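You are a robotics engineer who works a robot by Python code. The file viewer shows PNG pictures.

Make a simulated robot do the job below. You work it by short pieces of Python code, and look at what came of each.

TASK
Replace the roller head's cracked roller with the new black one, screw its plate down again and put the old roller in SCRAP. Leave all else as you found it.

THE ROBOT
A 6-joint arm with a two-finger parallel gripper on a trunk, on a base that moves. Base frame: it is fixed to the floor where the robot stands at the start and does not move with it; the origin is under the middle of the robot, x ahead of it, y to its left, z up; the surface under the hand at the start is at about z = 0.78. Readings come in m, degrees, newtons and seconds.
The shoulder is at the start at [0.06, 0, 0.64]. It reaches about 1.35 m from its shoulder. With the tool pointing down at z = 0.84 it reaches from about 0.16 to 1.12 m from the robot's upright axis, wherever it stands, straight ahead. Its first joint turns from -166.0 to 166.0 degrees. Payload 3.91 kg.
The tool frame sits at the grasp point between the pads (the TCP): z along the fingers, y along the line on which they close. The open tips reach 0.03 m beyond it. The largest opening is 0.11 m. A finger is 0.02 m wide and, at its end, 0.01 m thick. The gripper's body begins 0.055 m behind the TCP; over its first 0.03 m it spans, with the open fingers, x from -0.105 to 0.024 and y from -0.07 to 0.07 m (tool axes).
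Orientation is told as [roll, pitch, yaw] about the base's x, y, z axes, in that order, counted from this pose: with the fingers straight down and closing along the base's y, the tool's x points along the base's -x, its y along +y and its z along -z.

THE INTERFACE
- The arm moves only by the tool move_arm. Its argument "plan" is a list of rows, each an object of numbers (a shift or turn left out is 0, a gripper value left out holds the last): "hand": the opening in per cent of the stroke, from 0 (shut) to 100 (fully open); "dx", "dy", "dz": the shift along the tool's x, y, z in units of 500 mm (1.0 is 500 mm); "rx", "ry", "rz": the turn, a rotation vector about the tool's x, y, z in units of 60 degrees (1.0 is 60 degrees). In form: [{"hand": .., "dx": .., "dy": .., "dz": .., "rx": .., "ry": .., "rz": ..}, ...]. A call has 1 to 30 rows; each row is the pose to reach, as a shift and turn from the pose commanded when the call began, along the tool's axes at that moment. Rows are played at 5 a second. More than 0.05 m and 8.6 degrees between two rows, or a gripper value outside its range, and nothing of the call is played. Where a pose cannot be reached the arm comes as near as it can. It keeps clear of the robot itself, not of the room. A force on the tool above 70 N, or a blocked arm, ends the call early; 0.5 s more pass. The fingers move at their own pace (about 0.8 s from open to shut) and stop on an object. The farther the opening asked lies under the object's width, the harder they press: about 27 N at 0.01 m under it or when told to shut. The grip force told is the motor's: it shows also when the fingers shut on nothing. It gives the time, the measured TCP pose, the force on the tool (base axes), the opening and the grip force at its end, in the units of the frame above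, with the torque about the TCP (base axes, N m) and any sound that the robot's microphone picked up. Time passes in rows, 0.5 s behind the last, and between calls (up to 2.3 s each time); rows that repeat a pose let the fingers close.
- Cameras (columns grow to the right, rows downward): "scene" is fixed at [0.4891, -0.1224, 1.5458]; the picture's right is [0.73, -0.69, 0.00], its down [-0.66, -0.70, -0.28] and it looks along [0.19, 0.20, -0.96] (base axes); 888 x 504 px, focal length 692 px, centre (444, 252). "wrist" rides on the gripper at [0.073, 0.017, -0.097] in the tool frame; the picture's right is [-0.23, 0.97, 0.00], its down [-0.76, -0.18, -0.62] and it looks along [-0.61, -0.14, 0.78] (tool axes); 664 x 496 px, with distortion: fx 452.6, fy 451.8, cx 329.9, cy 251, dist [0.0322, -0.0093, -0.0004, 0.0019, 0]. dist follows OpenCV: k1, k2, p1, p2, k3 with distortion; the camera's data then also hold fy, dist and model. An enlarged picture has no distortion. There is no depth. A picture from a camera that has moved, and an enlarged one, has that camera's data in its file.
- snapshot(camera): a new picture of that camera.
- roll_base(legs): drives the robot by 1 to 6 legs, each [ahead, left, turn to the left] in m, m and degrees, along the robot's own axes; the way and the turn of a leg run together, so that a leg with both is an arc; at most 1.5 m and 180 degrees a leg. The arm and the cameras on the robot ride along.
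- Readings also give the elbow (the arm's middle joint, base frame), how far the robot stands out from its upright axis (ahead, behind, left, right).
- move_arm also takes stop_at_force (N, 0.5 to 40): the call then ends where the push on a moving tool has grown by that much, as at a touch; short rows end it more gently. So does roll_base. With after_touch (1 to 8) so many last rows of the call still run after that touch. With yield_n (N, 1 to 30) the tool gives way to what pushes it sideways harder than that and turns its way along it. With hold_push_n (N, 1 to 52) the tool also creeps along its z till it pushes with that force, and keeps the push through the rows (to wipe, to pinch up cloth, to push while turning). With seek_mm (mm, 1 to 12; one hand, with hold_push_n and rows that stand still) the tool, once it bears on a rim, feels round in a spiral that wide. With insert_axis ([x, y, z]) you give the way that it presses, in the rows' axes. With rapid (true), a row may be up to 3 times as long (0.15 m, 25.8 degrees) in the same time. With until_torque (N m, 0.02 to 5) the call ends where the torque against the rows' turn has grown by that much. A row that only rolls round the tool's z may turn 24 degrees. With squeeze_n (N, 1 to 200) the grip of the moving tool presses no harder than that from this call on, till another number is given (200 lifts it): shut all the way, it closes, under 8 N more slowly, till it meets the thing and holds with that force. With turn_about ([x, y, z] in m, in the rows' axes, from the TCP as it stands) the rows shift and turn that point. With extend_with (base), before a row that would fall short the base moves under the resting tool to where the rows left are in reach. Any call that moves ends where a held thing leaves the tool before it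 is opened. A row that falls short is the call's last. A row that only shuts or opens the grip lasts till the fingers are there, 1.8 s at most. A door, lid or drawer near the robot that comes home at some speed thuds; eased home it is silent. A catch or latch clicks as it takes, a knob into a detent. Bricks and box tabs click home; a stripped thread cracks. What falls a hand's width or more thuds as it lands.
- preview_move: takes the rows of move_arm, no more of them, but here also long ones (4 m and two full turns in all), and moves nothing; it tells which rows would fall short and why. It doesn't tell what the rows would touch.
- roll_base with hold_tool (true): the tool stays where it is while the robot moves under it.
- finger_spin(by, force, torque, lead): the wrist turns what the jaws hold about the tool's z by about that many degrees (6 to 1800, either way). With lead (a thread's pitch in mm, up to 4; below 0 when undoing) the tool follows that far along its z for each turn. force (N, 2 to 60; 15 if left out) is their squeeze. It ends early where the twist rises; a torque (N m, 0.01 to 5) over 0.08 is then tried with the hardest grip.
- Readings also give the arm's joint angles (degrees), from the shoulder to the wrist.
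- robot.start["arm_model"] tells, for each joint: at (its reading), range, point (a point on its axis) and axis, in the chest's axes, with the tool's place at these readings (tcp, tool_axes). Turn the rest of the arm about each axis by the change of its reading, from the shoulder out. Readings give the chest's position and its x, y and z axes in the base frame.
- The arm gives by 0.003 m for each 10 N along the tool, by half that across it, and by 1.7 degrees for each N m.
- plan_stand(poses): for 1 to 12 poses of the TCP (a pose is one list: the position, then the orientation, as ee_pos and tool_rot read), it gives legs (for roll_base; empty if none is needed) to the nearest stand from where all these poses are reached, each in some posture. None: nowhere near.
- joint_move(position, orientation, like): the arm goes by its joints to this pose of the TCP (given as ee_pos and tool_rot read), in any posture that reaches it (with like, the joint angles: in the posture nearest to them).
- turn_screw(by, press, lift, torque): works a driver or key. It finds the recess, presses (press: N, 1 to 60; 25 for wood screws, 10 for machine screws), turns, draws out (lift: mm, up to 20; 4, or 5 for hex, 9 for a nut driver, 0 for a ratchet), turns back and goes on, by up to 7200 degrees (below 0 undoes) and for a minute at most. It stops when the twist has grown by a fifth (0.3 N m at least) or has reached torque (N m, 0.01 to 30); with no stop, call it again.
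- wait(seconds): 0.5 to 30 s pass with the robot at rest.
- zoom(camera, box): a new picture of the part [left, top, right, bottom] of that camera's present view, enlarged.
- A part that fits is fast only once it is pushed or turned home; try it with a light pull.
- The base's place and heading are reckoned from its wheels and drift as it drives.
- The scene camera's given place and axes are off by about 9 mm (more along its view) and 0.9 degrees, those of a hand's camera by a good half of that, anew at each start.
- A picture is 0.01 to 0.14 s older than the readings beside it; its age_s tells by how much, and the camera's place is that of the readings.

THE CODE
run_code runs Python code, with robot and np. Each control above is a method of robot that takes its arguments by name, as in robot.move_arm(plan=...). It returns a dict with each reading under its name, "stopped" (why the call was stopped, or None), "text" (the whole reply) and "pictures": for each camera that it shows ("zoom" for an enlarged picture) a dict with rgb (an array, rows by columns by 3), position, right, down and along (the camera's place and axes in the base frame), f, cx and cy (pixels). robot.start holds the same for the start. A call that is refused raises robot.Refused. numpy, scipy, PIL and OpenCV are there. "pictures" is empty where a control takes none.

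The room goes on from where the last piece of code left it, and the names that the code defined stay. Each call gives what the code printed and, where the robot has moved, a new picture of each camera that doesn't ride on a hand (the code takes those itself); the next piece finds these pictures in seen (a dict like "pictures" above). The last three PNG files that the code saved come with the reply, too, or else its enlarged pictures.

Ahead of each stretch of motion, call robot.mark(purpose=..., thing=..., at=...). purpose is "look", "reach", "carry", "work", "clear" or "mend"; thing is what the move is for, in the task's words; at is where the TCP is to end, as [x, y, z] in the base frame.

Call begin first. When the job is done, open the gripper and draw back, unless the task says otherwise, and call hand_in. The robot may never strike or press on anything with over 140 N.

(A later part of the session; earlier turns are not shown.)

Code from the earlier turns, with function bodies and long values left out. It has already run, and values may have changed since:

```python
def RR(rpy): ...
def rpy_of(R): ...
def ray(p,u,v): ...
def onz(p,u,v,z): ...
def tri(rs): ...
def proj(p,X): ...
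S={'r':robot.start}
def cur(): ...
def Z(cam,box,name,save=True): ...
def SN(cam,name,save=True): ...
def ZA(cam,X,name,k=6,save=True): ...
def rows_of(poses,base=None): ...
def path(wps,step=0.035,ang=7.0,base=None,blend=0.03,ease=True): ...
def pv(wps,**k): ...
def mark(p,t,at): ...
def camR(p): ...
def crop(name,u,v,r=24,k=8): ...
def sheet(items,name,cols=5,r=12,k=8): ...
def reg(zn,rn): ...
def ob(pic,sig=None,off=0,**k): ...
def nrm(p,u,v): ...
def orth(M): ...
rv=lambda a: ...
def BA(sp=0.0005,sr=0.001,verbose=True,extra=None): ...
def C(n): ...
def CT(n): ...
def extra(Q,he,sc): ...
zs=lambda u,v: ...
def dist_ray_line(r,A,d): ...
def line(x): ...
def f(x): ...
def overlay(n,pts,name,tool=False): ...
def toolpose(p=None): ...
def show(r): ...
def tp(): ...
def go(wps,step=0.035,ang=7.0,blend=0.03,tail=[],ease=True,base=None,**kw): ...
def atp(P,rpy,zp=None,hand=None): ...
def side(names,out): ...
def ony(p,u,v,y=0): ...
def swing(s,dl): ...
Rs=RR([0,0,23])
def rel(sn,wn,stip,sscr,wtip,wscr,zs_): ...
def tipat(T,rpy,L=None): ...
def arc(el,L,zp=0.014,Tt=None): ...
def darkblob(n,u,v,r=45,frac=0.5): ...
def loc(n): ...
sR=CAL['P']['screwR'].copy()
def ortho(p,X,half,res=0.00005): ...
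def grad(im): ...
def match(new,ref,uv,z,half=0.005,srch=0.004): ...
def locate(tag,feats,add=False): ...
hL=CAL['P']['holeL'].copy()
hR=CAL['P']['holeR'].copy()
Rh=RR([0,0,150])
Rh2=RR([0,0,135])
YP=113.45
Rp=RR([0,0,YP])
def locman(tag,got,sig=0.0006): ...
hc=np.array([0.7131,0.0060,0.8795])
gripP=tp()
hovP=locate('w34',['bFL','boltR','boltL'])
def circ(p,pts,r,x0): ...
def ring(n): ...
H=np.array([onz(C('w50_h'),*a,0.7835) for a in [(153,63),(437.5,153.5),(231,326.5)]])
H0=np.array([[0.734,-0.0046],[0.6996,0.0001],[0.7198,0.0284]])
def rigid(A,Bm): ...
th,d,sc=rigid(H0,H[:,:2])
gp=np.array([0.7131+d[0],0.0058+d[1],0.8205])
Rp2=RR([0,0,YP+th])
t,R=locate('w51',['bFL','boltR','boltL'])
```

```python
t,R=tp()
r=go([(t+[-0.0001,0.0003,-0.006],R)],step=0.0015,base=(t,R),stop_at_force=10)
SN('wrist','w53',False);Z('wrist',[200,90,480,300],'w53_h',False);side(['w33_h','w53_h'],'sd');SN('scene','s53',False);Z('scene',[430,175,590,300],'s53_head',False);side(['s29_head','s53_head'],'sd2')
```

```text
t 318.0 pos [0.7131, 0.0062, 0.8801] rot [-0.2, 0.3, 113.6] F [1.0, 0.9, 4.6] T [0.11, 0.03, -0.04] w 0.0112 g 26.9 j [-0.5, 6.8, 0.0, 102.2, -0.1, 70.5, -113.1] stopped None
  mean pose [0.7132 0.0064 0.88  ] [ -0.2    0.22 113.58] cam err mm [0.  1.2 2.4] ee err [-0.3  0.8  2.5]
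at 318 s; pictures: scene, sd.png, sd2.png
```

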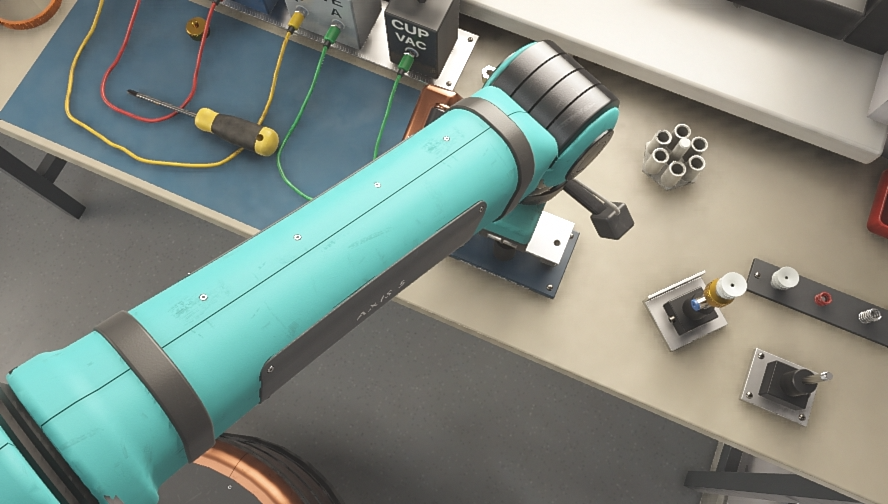

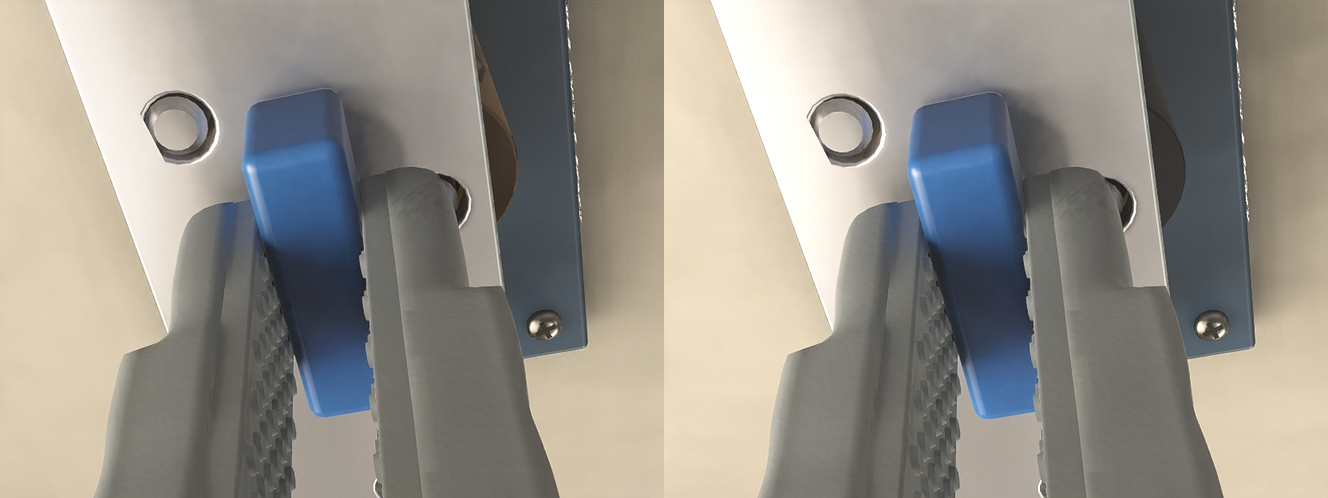

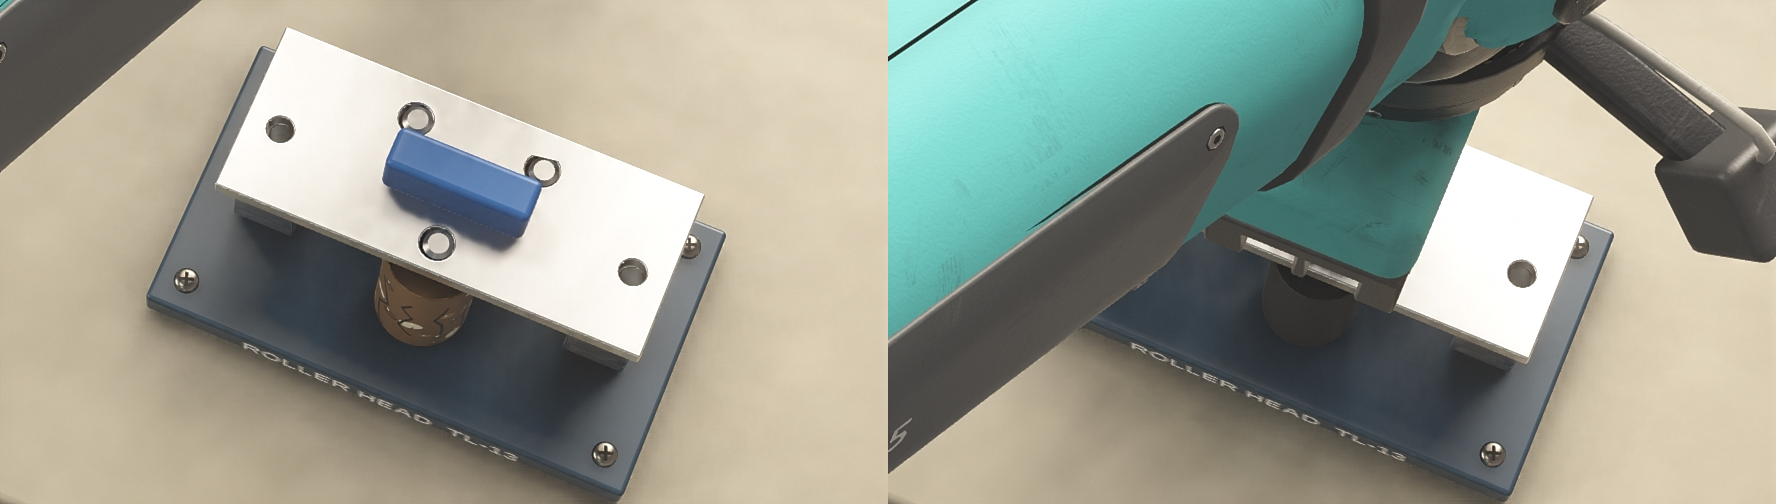

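```python
base=S['cmd']; t=base[0]+[0,0,0.002]; R=base[1]
mark('clear','plate',t+[0,0,0.03])
r=go([],tail=[(t,R,22),(t+[0,0,0.003],R,22),(t+[0,0,0.026],R,22)],base=base)
mark('reach','right screw',hR+[0,0,0.033])
r=go([(t+[0.01,0.004,0.04],RR([0,0,117]),19),(hR+[-0.005,-0.003,0.11],Rh2),(hR+[0,0,0.052],Rh2)],step=0.03,blend=0.015)
SN('wrist','w54');Z('wrist',[280,125,391,235],'w54_s');SN('scene','s54',False);Z('scene',[430,175,590,300],'s54_head');t,R=locate('w54',['boltR','fit'])
for z in (0.796,0.797,0.798,0.799,0.80): print(onz(C('w31_s'),335.5,264,z),onz(C('w25_s'),332.5,271,z))
print(hR,hL)
```

```text
t 319.1 pos [0.7132, 0.0048, 0.9073] rot [-0.1, 0.3, 113.6] F [-0.1, 0.2, -0.3] T [0.03, 0.03, 0.01] w 0.0241 g 0.0 j [-0.5, 6.3, 0.0, 100.0, -0.1, 73.3, -113.1] stopped None
  mean pose [0.7134 0.0051 0.9071] [ -0.1    0.18 113.59] cam err mm [0.3 0.  1.2] ee err [-0.2 -0.6  1.7]
t 321.2 pos [0.8272, 0.0654, 0.844] rot [0.0, -0.1, 135.1] F [0.2, -0.4, -0.8] T [0.0, -0.02, 0.03] w 0.0211 g 0.1 j [-4.8, 18.6, 0.0, 90.4, 0.1, 70.8, -130.3] stopped None
  mean pose [0.8275 0.0651 0.8435] [ -0.03  -0.13 135.11] cam err mm [-0.2  0.4 -0. ] ee err [-0.9  0.9  0.9]
  poor boltR 0.46
  located [0.828  0.0645 0.8426] [ -0.02  -0.1  135.1 ] shift mm [ 0.1 -0.3 -0.3] [('fit', 0.63, [-0.0, -0.3])]
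[0.8269 0.0668 0.796 ] [0.8128 0.0951 0.796 ]
[0.8272 0.0663 0.797 ] [0.8132 0.0947 0.797 ]
[0.8275 0.0659 0.798 ] [0.8136 0.0944 0.798 ]
[0.8278 0.0655 0.799 ] [0.814 0.094 0.799]
[0.8281 0.065  0.8   ] [0.8144 0.0937 0.8   ]
[0.8281 0.0645 0.7911] [0.8154 0.0939 0.7911]
at 321 s; pictures: scene, w54.png, w54_s.png, s54_head.png
```

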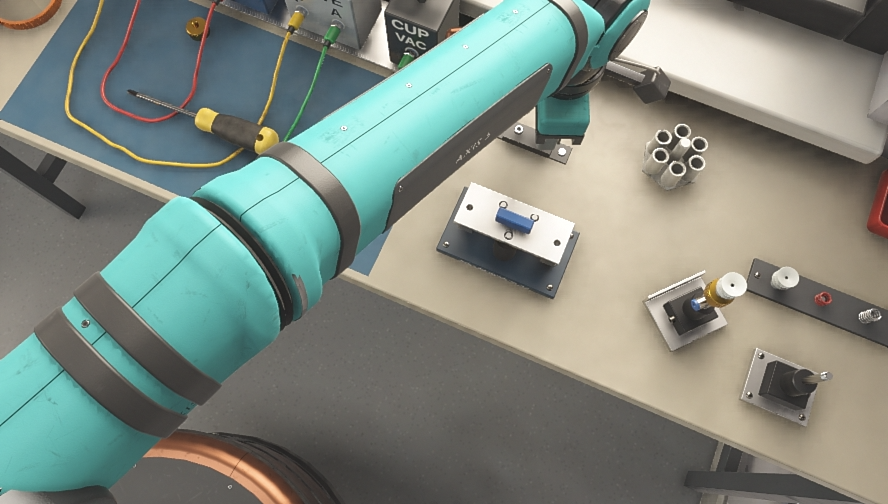

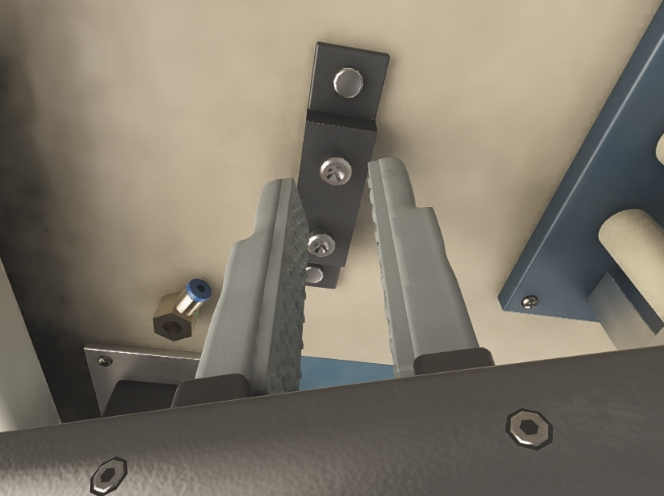

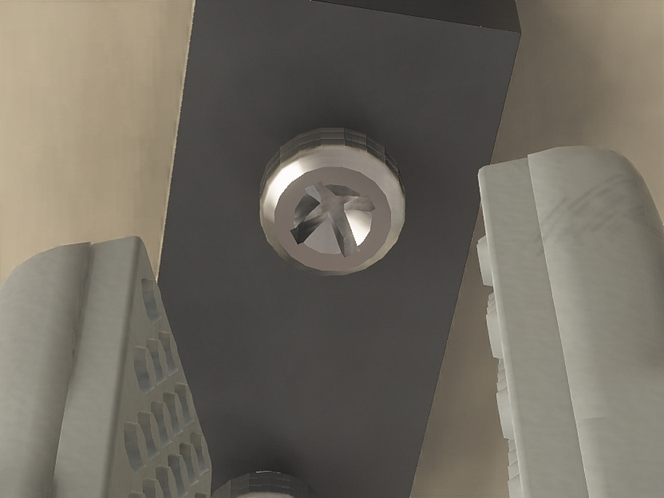

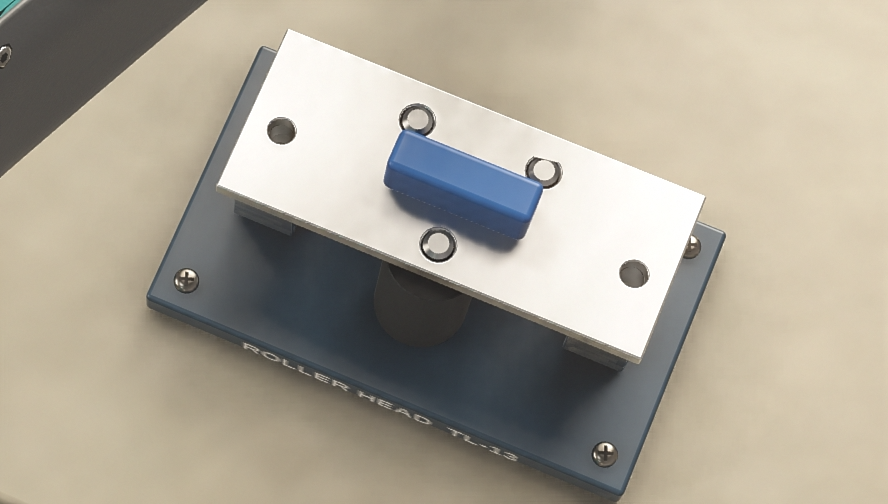

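```python
m=onz(C('w54_s'),332.5,218,0.7995);print(m)
g=np.array([(m[0]+hR[0])/2,(m[1]+hR[1])/2,0.8252])
r=go([(g,Rh2)],step=0.006,base=(t,R),stop_at_force=3)
SN('wrist','w55',False);Z('wrist',[280,125,391,235],'w55_s',False);side(['w30_s','w55_s'],'sd')
```

```text
[0.8287 0.0641 0.7995]
t 322.5 pos [0.828, 0.0642, 0.8247] rot [0.0, -0.1, 135.1] F [0.5, -1.4, -0.8] T [0.03, -0.04, 0.0] w 0.0211 g 0.1 j [-4.8, 19.1, 0.0, 91.6, 0.1, 69.1, -130.3] stopped None
  mean pose [0.8275 0.0646 0.8252] [  0.04  -0.07 135.12] cam err mm [-1.5  0.7  0.5] ee err [-0.4 -0.1 -0.5]
at 323 s; pictures: scene, sd.png
```

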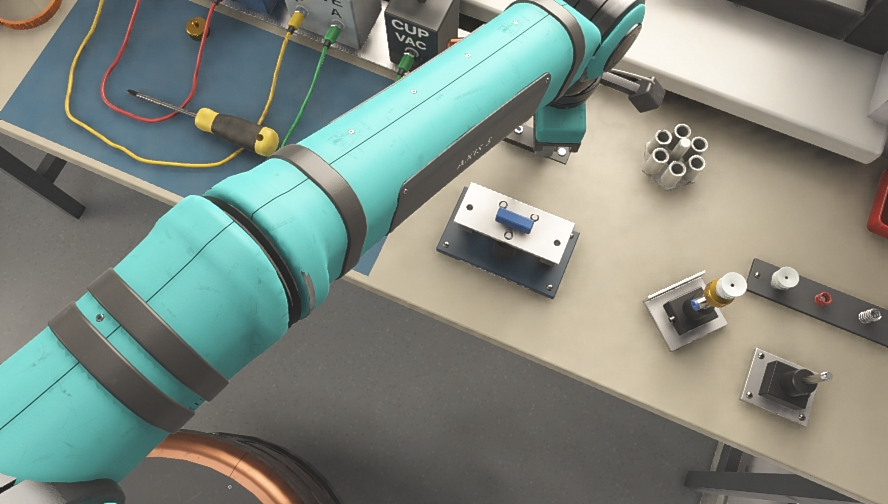

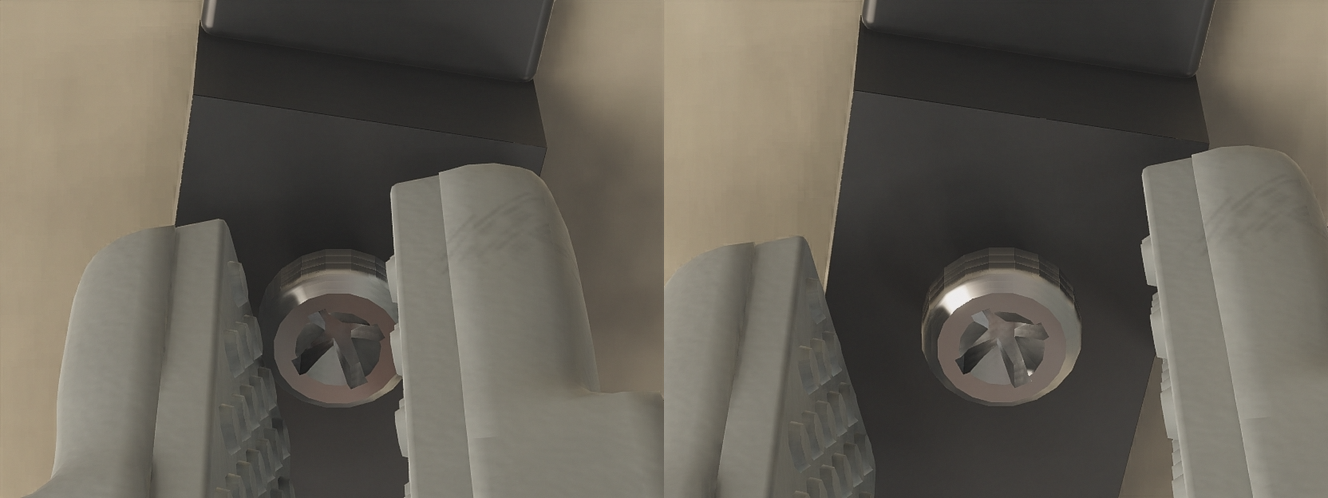

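```python
base=S['cmd']
r=go([],tail=[(base[0],base[1],0)]*3,base=base,squeeze_n=20)
pR=np.array([0.7316,-0.0414,0.8438]); pL=np.array([0.6919,0.0506,0.8438])
mark('carry','right screw',pR+[0,0,0.036])
r=go([(base[0]+[0,0,0.02],Rh2),(base[0]+[-0.005,-0.005,0.08],RR([0,0,140])),(pR+[0,0,0.07],Rh),(pR+[0,0,0.052],Rh)],step=0.03,blend=0.015,base=base)
SN('wrist','w56');Z('wrist',[280,125,391,235],'w56_s',False);side(['w29_s','w56_s'],'sd');t,R=locate('w56',['boltR','holeR','bFR','bBL','boltL'])
```

```text
t 324.4 pos [0.8284, 0.0643, 0.8247] rot [0.0, 0.1, 135.0] F [-0.3, -0.5, 0.6] T [0.02, -0.02, 0.02] w 0.0095 g 16.5 j [-4.8, 19.1, 0.0, 91.6, -0.1, 69.0, -130.2] stopped None
   {'mean force': [0.12, -0.14, -0.13]}
  mean pose [0.8288 0.0644 0.8251] [ -0.01   0.06 135.05] cam err mm [0.9 0.2 0.4] ee err [-0.   0.  -0.5]
t 326.8 pos [0.7314, -0.0421, 0.8969] rot [0.0, 0.2, 150.1] F [0.5, -0.5, 0.4] T [0.0, 0.0, 0.05] w 0.0095 g 16.7 j [3.5, 8.2, 0.0, 98.7, -0.1, 72.7, -153.7] stopped None
  mean pose [ 0.7305 -0.0421  0.8971] [ -0.03   0.15 150.13] cam err mm [-1.9 -0.7  1.6] ee err [-0.2 -0.7  1.1]
  poor bBL 0.57
  located [ 0.7312 -0.0429  0.8969] [ -0.     0.17 150.09] shift mm [ 1.4 -0.7 -0.4] [('boltR', 0.86, [0.1, -0.6]), ('bFR', 0.72, [-0.0, 0.3])]
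at 327 s; pictures: scene, w56.png, sd.png
```

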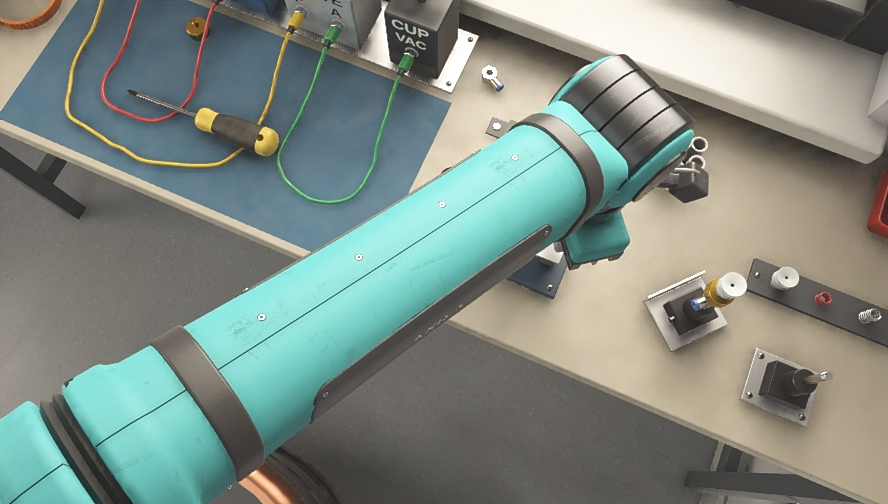

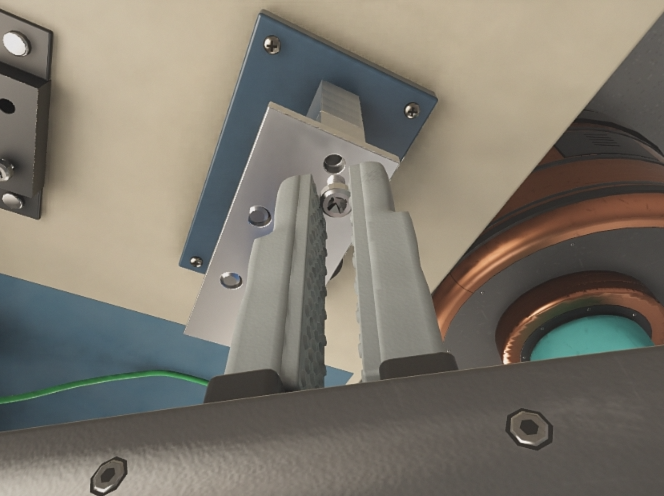

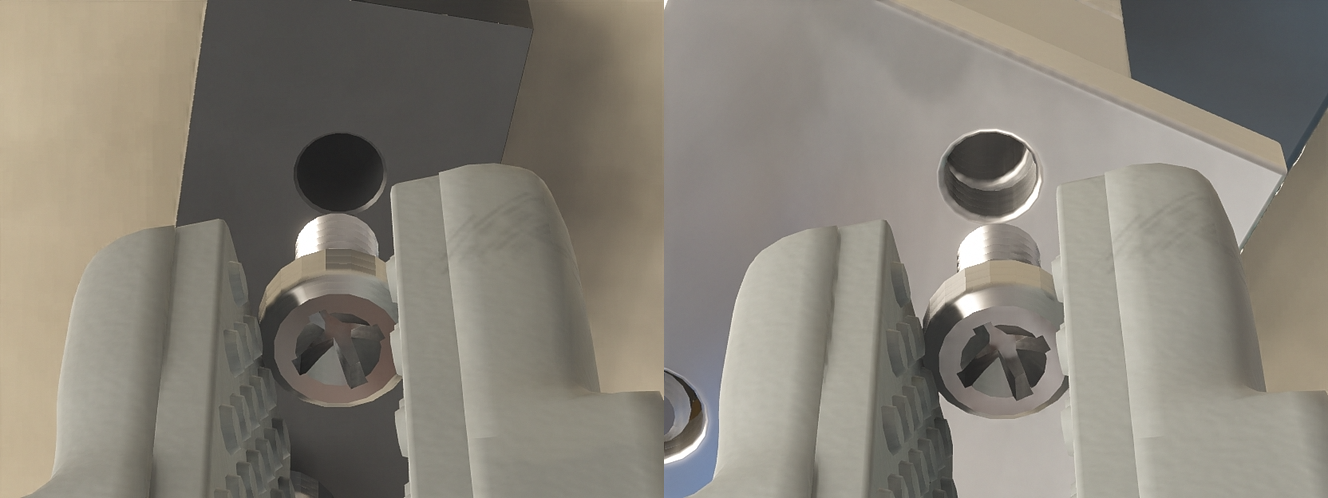

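```python
hm=onz(C('w56_s'),326,176,0.8438);print(hm,pR,'tip',onz(CT('w56_s'),336,260,0.0395))
off=np.array([-0.0006,-0.0003,0]); xy=hm-Rh@off
r=go([([xy[0],xy[1],0.888],Rh),([xy[0],xy[1],0.876],Rh)],step=0.003,blend=0.002,base=(t,R),stop_at_force=4)
SN('wrist','w57',False);Z('wrist',[280,125,391,235],'w57_s',False);side(['w28_s','w57_s'],'sd')
```

```text
[ 0.7312 -0.0418  0.8438] [ 0.7316 -0.0414  0.8438] tip [-0.0005 -0.0003  0.0395]
t 329.1 pos [0.7312, -0.0408, 0.8781] rot [-0.1, 0.3, 150.1] F [1.9, 1.0, 1.2] T [0.03, -0.11, -0.01] w 0.0095 g 16.0 j [3.5, 8.7, 0.0, 100.1, 0.0, 70.8, -153.6] stopped stopped in row 8: the force on the tool changed by as much as was asked; the commanded pose now lies on the row's line, as far along as the tool got
   {'stopped in row 8': "the force on the tool changed by as much as was asked; the commanded pose now lies on the row's line, as far along as the tool got"}
  mean pose [ 0.7306 -0.0401  0.8781] [ -0.11   0.21 150.1 ] cam err mm [-1.5  2.9  2.2] ee err [-0.3  1.6  2.1]
at 329 s; pictures: scene, sd.png
```

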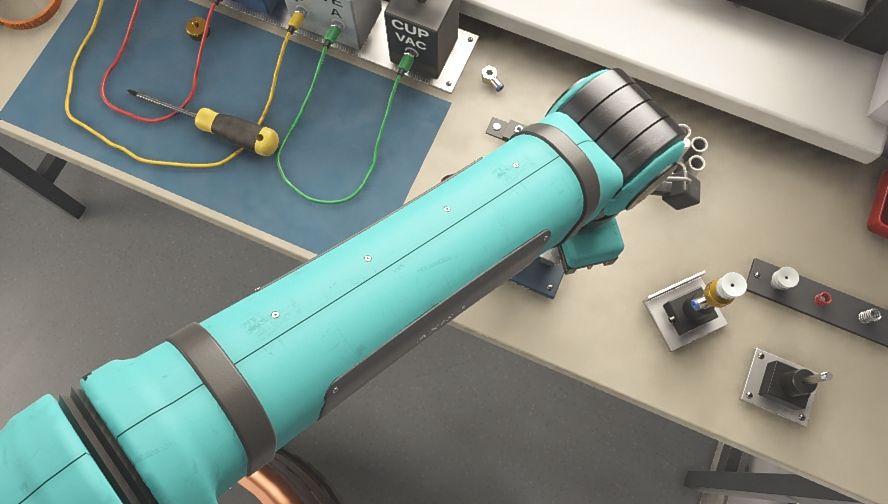

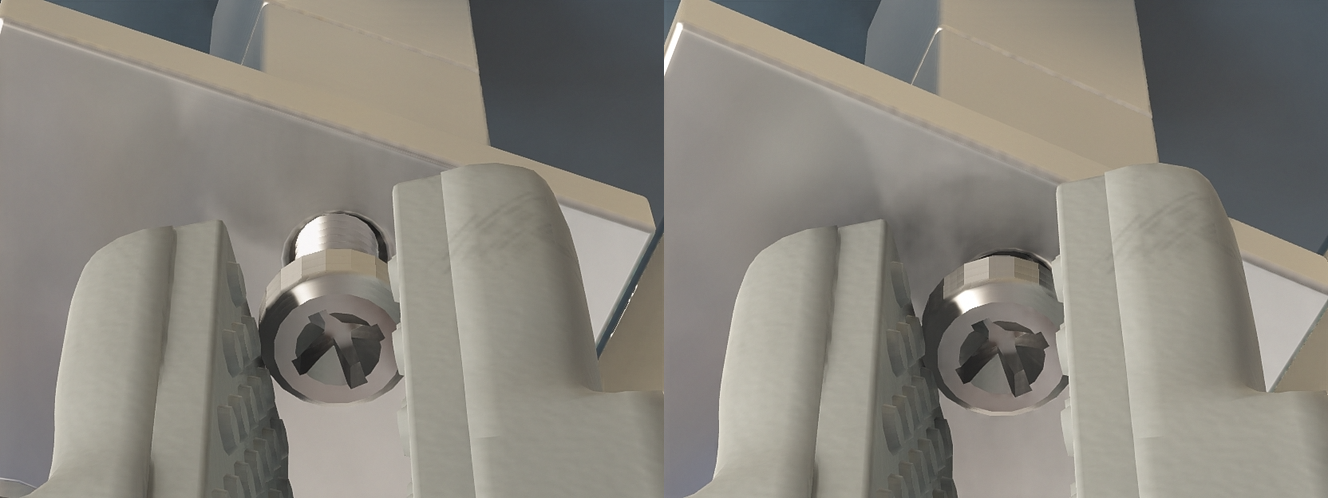

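```python
mark('work','right screw',pR+[0,0,0.0315])
t,R=tp(); sh=R.T@np.array([0.0003,0.00015,0])/0.5
rows=[dict(rz=a/60) for a in np.r_[10,np.arange(30,251,20),260]]
r=robot.move_arm(plan=rows,hold_push_n=3,until_torque=0.15); show(r)
SN('wrist','w58');Z('wrist',[280,125,391,235],'w58_s');print(tp()[0])
```

```text
t 333.1 pos [0.732, -0.042, 0.8774] rot [0.0, 0.5, -110.5] F [3.3, 1.3, 3.0] T [0.01, -0.1, 0.02] w 0.0095 g 16.8 j [3.6, 8.8, 0.0, 100.1, 0.4, 70.8, 106.7] stopped None
[ 0.7315 -0.0421  0.8774]
at 333 s; pictures: scene, w58.png, w58_s.png
```

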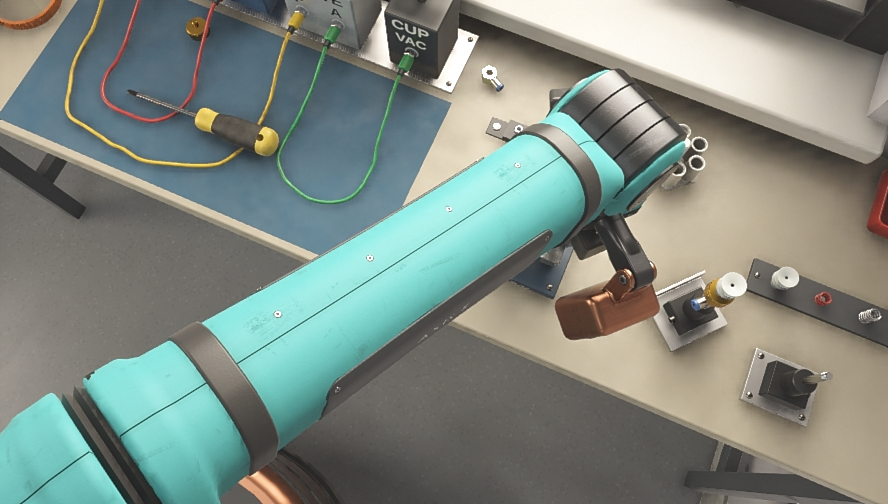

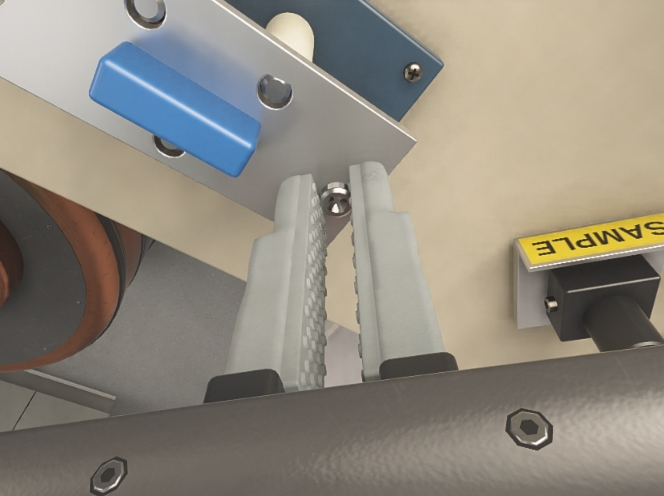

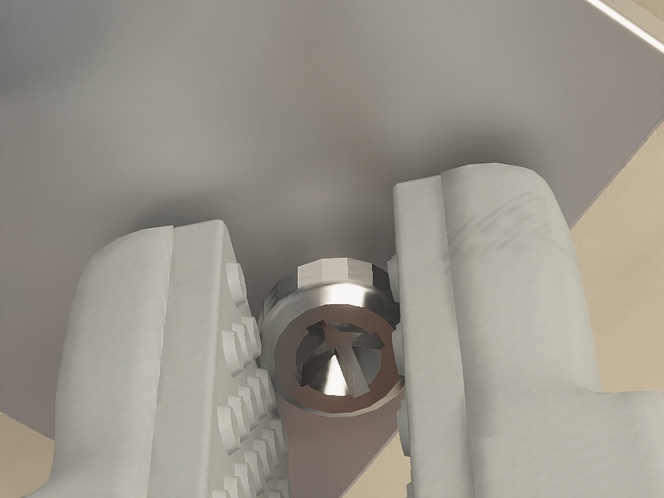

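```python
def windback(deg,shift,hand=17):
    t,R=tp(); sh=R.T@np.array(shift)/0.5; n=int(np.ceil(abs(deg)/23))
    b=dict(dx=float(sh[0]),dy=float(sh[1]),dz=float(sh[2]))
    rows=[dict(hand=hand),dict(b)]+[dict(b,rz=float(a)/60) for a in np.linspace(0,-deg,n+1)[1:]]
    return show(robot.move_arm(plan=rows))
windback(180,[0.0003,0.0003,0.0017])
SN('wrist','w59',False);Z('wrist',[280,125,391,235],'w59_s');print(tp()[0],proj(CT('w59_s'),[0,0,0.0265]))
```

```text
t 336.1 pos [0.7316, -0.0403, 0.877] rot [-0.1, 0.1, 70.0] F [0.2, -0.6, -0.6] T [0.0, 0.0, 0.04] w 0.0188 g 0.0 j [3.4, 8.7, 0.0, 100.1, -0.1, 70.9, -73.5] stopped None
[ 0.7312 -0.0404  0.8771] [340.1552 349.0722]
at 336 s; pictures: scene, w59_s.png
```

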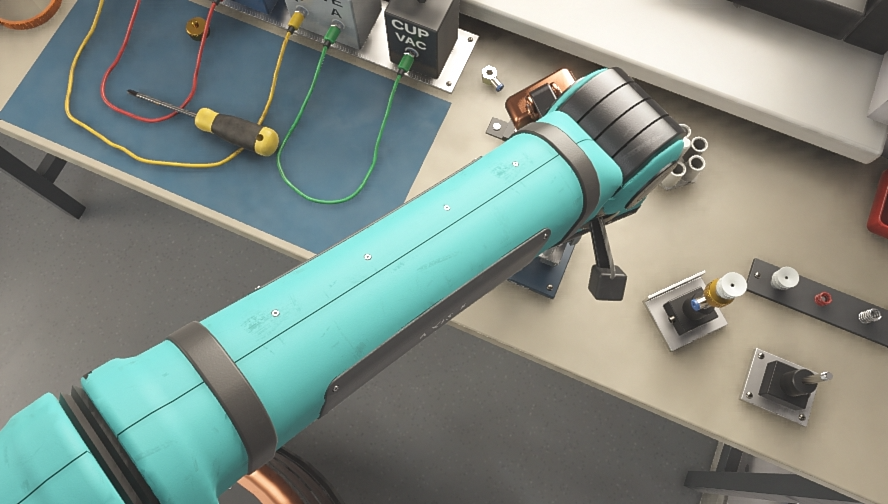

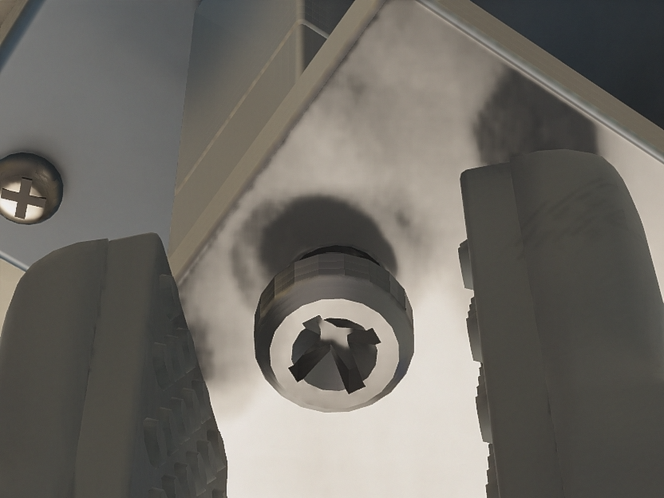

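```python
t,R=tp()
r=go([],tail=[(t+R@[0,-0.00025,-0.0010],R,14)],base=(t,R),squeeze_n=200)
r=robot.finger_spin(by=1260,force=15,lead=1.0); show(r)
SN('wrist','w60');Z('wrist',[280,125,391,235],'w60_s');print(tp()[0])
```

```text
t 336.9 pos [0.7322, -0.0404, 0.8795] rot [0.0, 0.1, 70.0] F [0.2, -0.1, -0.2] T [0.02, -0.02, -0.02] w 0.0159 g 0.0 j [3.4, 8.8, 0.0, 99.9, -0.1, 71.2, -73.4] stopped None
  mean pose [ 0.7319 -0.0403  0.8794] [ 0.05  0.07 70.03] cam err mm [0.2 0.3 1.2] ee err [0.7 0.1 1.4]
t 384.6 pos [0.7326, -0.0413, 0.8747] rot [0.3, -0.6, -111.2] F [0.2, 0.2, 0.1] T [0.03, -0.01, 0.02] w 0.017 g 0.0 j [3.2, 8.8, 0.0, 100.2, -0.8, 70.7, 108.2] stopped None
   {'mean force': [-0.47, -0.25, 0.29], 'fingers rolled': 1260.0, 'strokes': 8}
[ 0.7322 -0.041   0.8751]
at 385 s; pictures: scene, w60.png, w60_s.png
```

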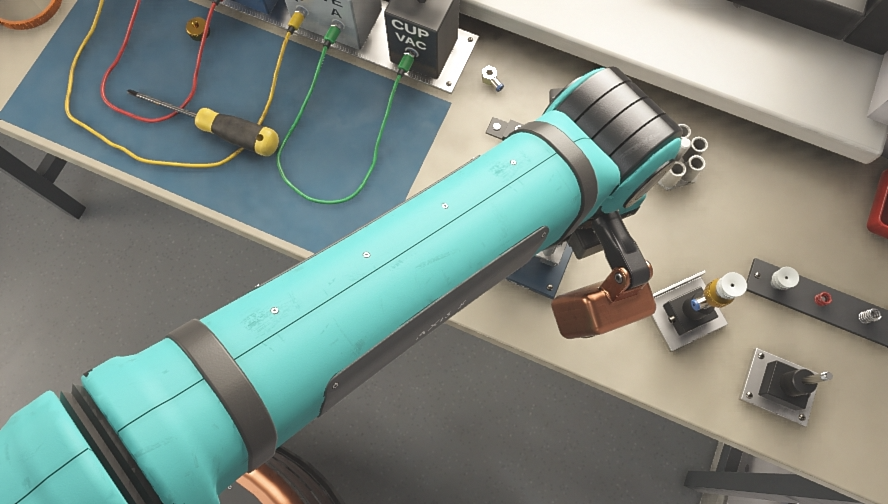

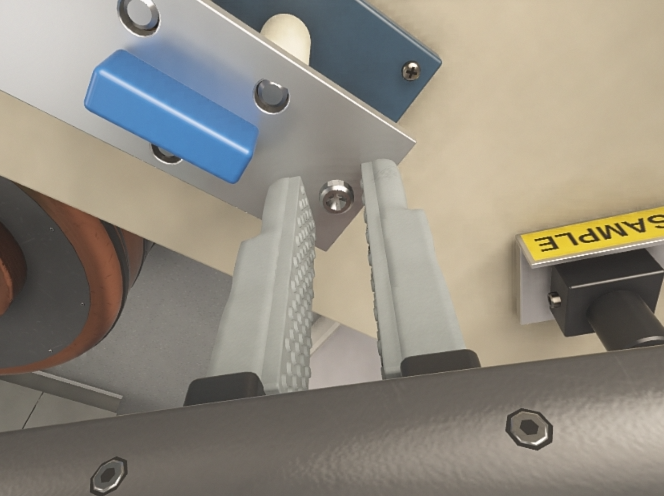

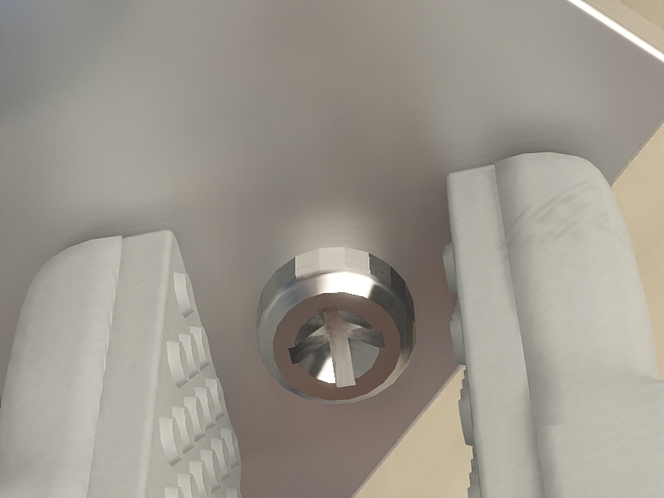

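```python
t,R=tp()
mark('reach','left screw',hL+[0,0,0.034])
r=go([(t+[0,0,0.015],RR([0,0,-108]),19),(t+[0.012,0.005,0.04],RR([0,0,-90])),(hL+[-0.004,-0.006,0.105],RR([0,0,15])),(hL+[0,0,0.052],Rs)],step=0.03,ang=8.3,blend=0.012)
SN('wrist','w61');Z('wrist',[280,125,391,235],'w61_s');SN('scene','s61',False);ZA('scene',sR,'s61_R',save=False);side(['s14_tip','s61_R'],'sd');t,R=locate('w61',['boltR','holeR','boltL'])
```

```text
t 388.9 pos [0.8152, 0.0949, 0.8443] rot [0.3, 0.2, 23.0] F [-1.1, -0.4, 0.2] T [-0.02, -0.02, 0.02] w 0.0207 g 0.1 j [-7.2, 17.8, 0.0, 91.4, 0.1, 70.7, -15.8] stopped None
  mean pose [0.8155 0.0951 0.8446] [ 0.26  0.17 22.95] cam err mm [0.5 1.5 1.9] ee err [-0.2  1.   1.2]
  located [0.8154 0.0945 0.8444] [ 0.28  0.18 22.85] shift mm [-0.3 -0.8 -0.5] [('boltR', 0.86, [-0.9, -1.5]), ('holeR', 0.91, [0.7, -0.6]), ('boltL', 0.93, [0.0, 2.8])]
at 389 s; pictures: scene, w61.png, w61_s.png, sd.png
```

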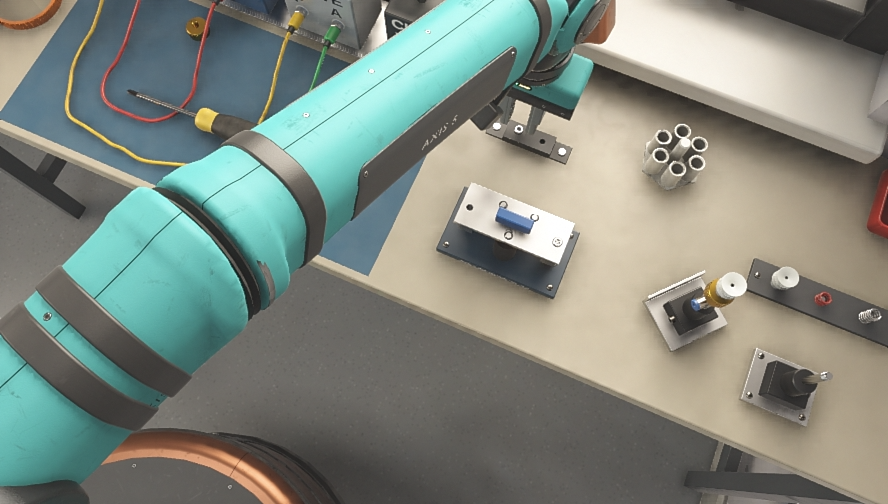

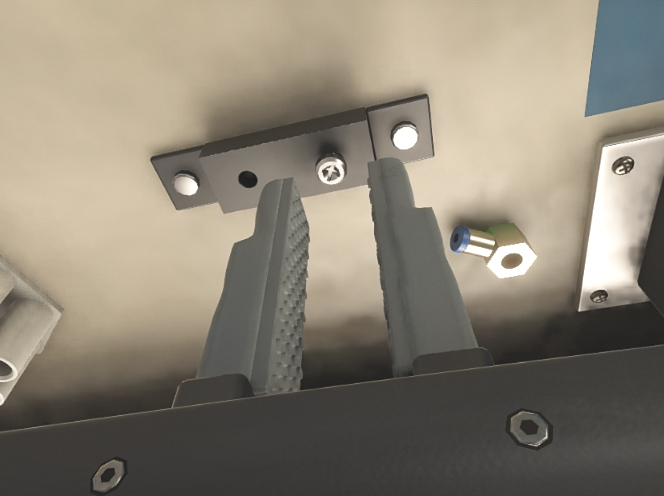

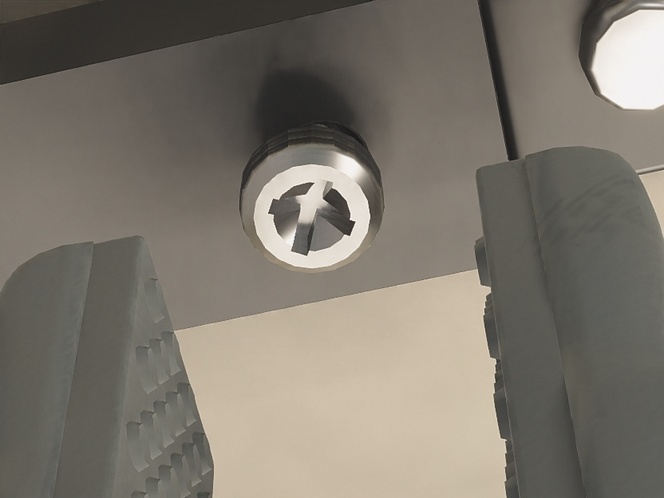

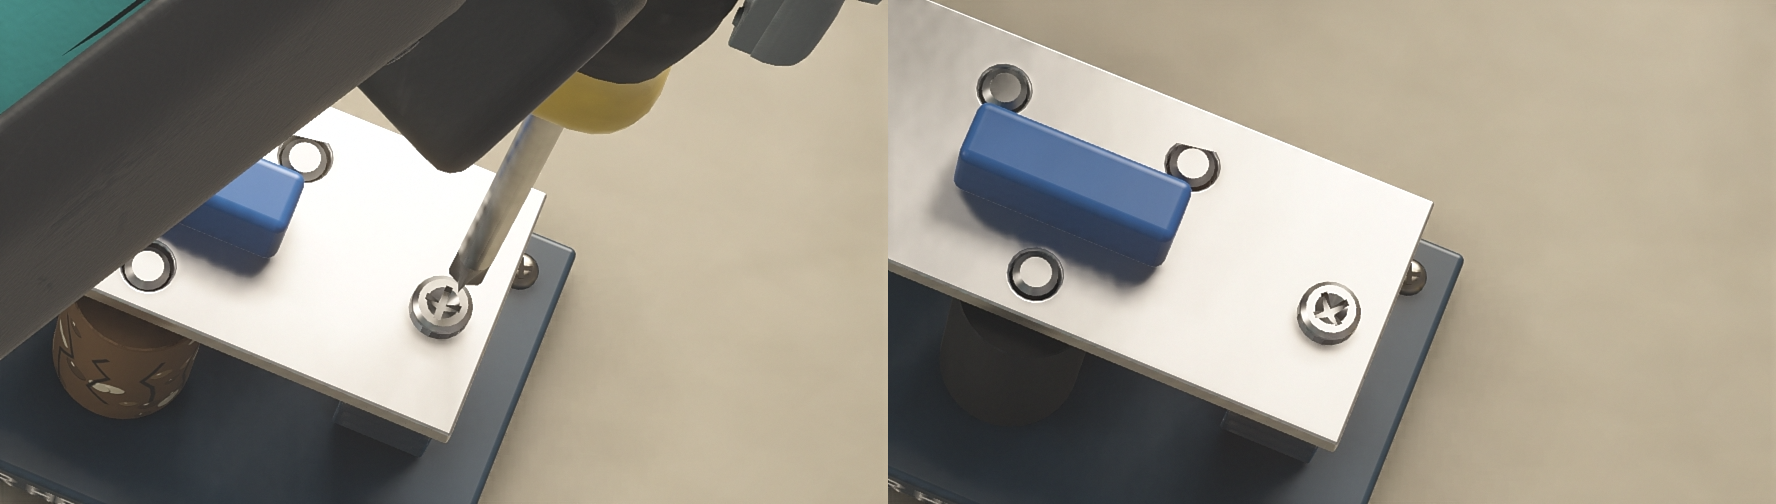

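```python
ZA('scene',hL,'s61_h')
m=onz(C('w61_s'),312,215,0.7995);print(m,hL,tri([ray(C('w61_s'),312,215),ray(C('w25_s'),332.5,271)]))
g=np.array([(2*m[0]+hL[0])/3,(2*m[1]+hL[1])/3,0.8252])
r=go([(g,Rs)],step=0.006,base=(t,R),stop_at_force=3)
SN('wrist','w62',False);Z('wrist',[280,125,391,235],'w62_s',False);side(['w55_s','w62_s'],'sd')
```

```text
[0.8154 0.0928 0.7995] [0.8154 0.0939 0.7911] (array([0.8148, 0.093 , 0.801 ]), [0.0003, 0.0003])
t 390.3 pos [0.8142, 0.0939, 0.8253] rot [-0.3, 0.1, 22.9] F [0.0, 0.7, 0.1] T [-0.01, 0.03, 0.01] w 0.0207 g 0.1 j [-7.1, 18.2, 0.0, 93.0, -0.3, 68.5, -15.7] stopped None
  mean pose [0.8149 0.0933 0.8248] [-0.31  0.03 22.93] cam err mm [ 0.3 -0.5 -0.9] ee err [-1.2  0.7  0.1]
at 390 s; pictures: scene, s61_h.png, sd.png
```

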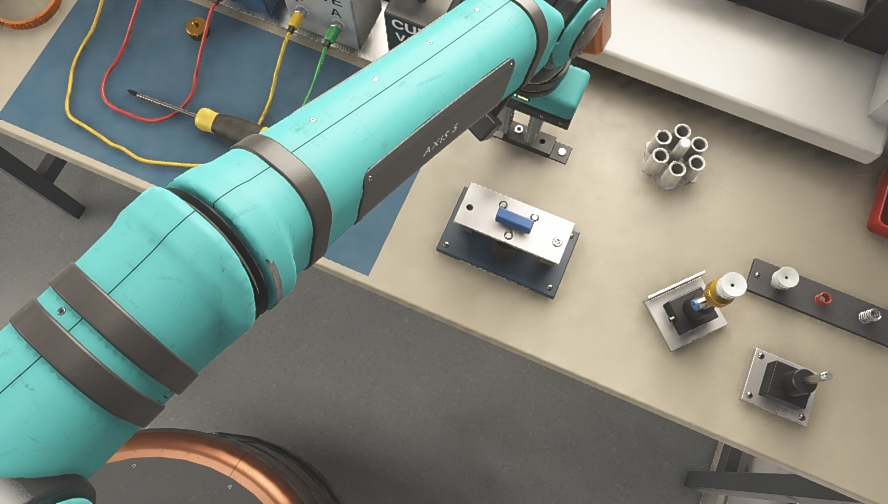

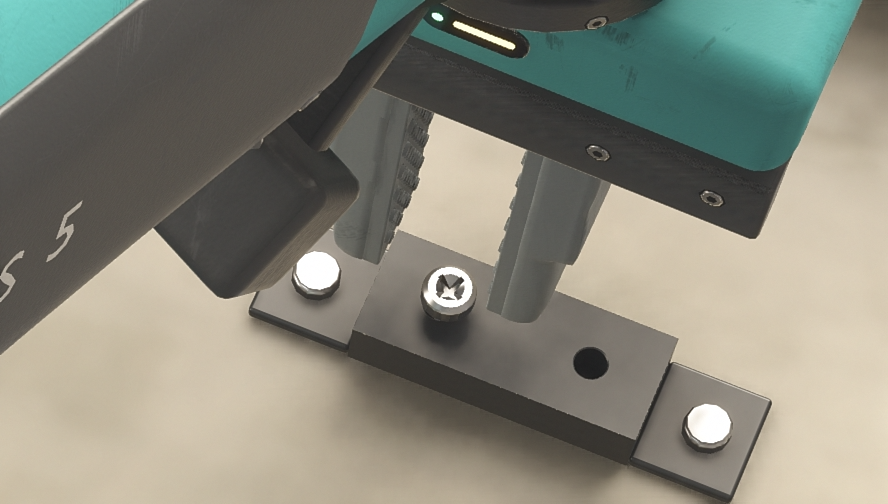

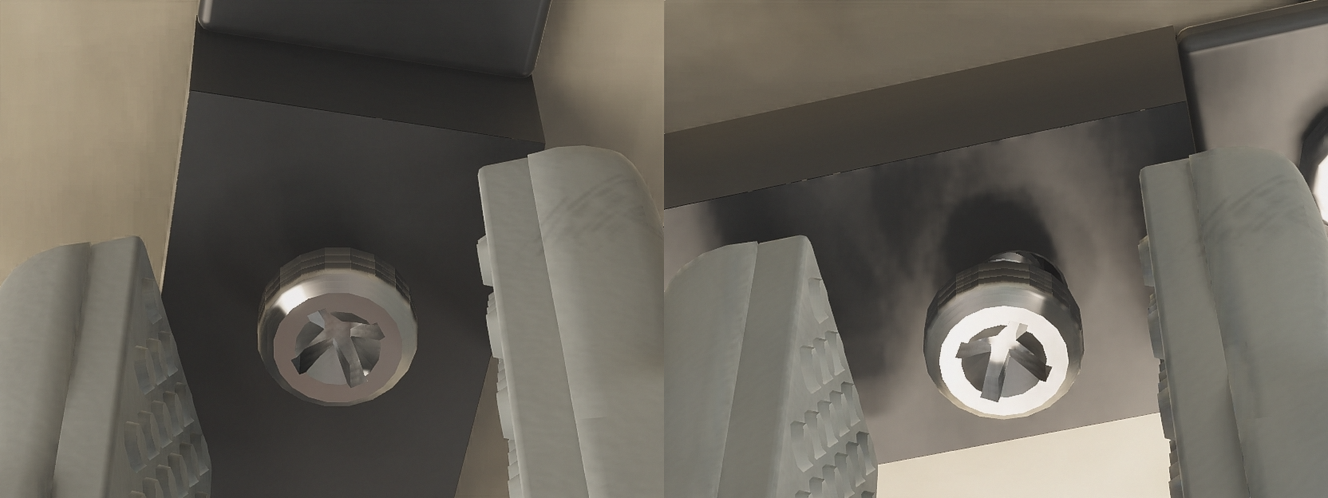

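```python
base=S['cmd']; g2=base[0]+Rs@[0,0.0008,-0.0003]
r=go([],tail=[(g2,Rs,0)]*3,base=base,squeeze_n=20)
SN('wrist','w63',False);Z('wrist',[280,125,391,235],'w63_s',False)
mark('carry','left screw',pL+[0,0,0.035]); Rh3=RR([0,0,155])
r=go([(g2+[0,0,0.02],Rs),(g2+[-0.012,-0.006,0.085],RR([0,0,45])),(pL+[0,0,0.07],RR([0,0,150])),(pL+[0,0,0.052],Rh3)],step=0.03,ang=8.3,blend=0.012,base=S['cmd'])
SN('wrist','w64');Z('wrist',[280,125,391,235],'w64_s',False);side(['w63_s','w64_s'],'sd');t,R=locate('w64',['pinBL','pinF','bBL','roller'])
```

```text
t 391.4 pos [0.8143, 0.0942, 0.8257] rot [-0.2, -0.1, 22.9] F [-0.1, 0.6, 0.8] T [0.03, -0.01, 0.03] w 0.0101 g 16.0 j [-7.1, 18.1, 0.0, 93.0, -0.1, 68.4, -15.7] stopped None
   {'mean force': [0.5, -0.25, 0.29]}
  mean pose [0.8147 0.0939 0.8254] [-0.19 -0.1  22.92] cam err mm [ 0.1 -0.4 -0.3] ee err [-0.8  0.3  0.2]
t 395.5 pos [0.692, 0.0517, 0.8957] rot [0.0, 0.2, 155.2] F [0.0, 0.9, 0.1] T [-0.02, -0.02, 0.03] w 0.0101 g 16.4 j [-4.6, 4.6, 0.0, 103.2, -0.1, 71.7, -150.5] stopped None
  mean pose [0.6912 0.0513 0.8959] [  0.     0.29 155.18] cam err mm [-1.4  0.3  0.3] ee err [ 0.1  1.1 -0.1]
  poor pinBL 0.42
  poor roller 0.25
  located [0.6919 0.0501 0.8958] [  0.01   0.31 155.18] shift mm [ 1.6 -0.8 -0.4] [('pinF', 0.62, [0.1, -0.2]), ('bBL', 0.63, [-0.1, 0.0])]
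at 396 s; pictures: scene, w64.png, sd.png
```

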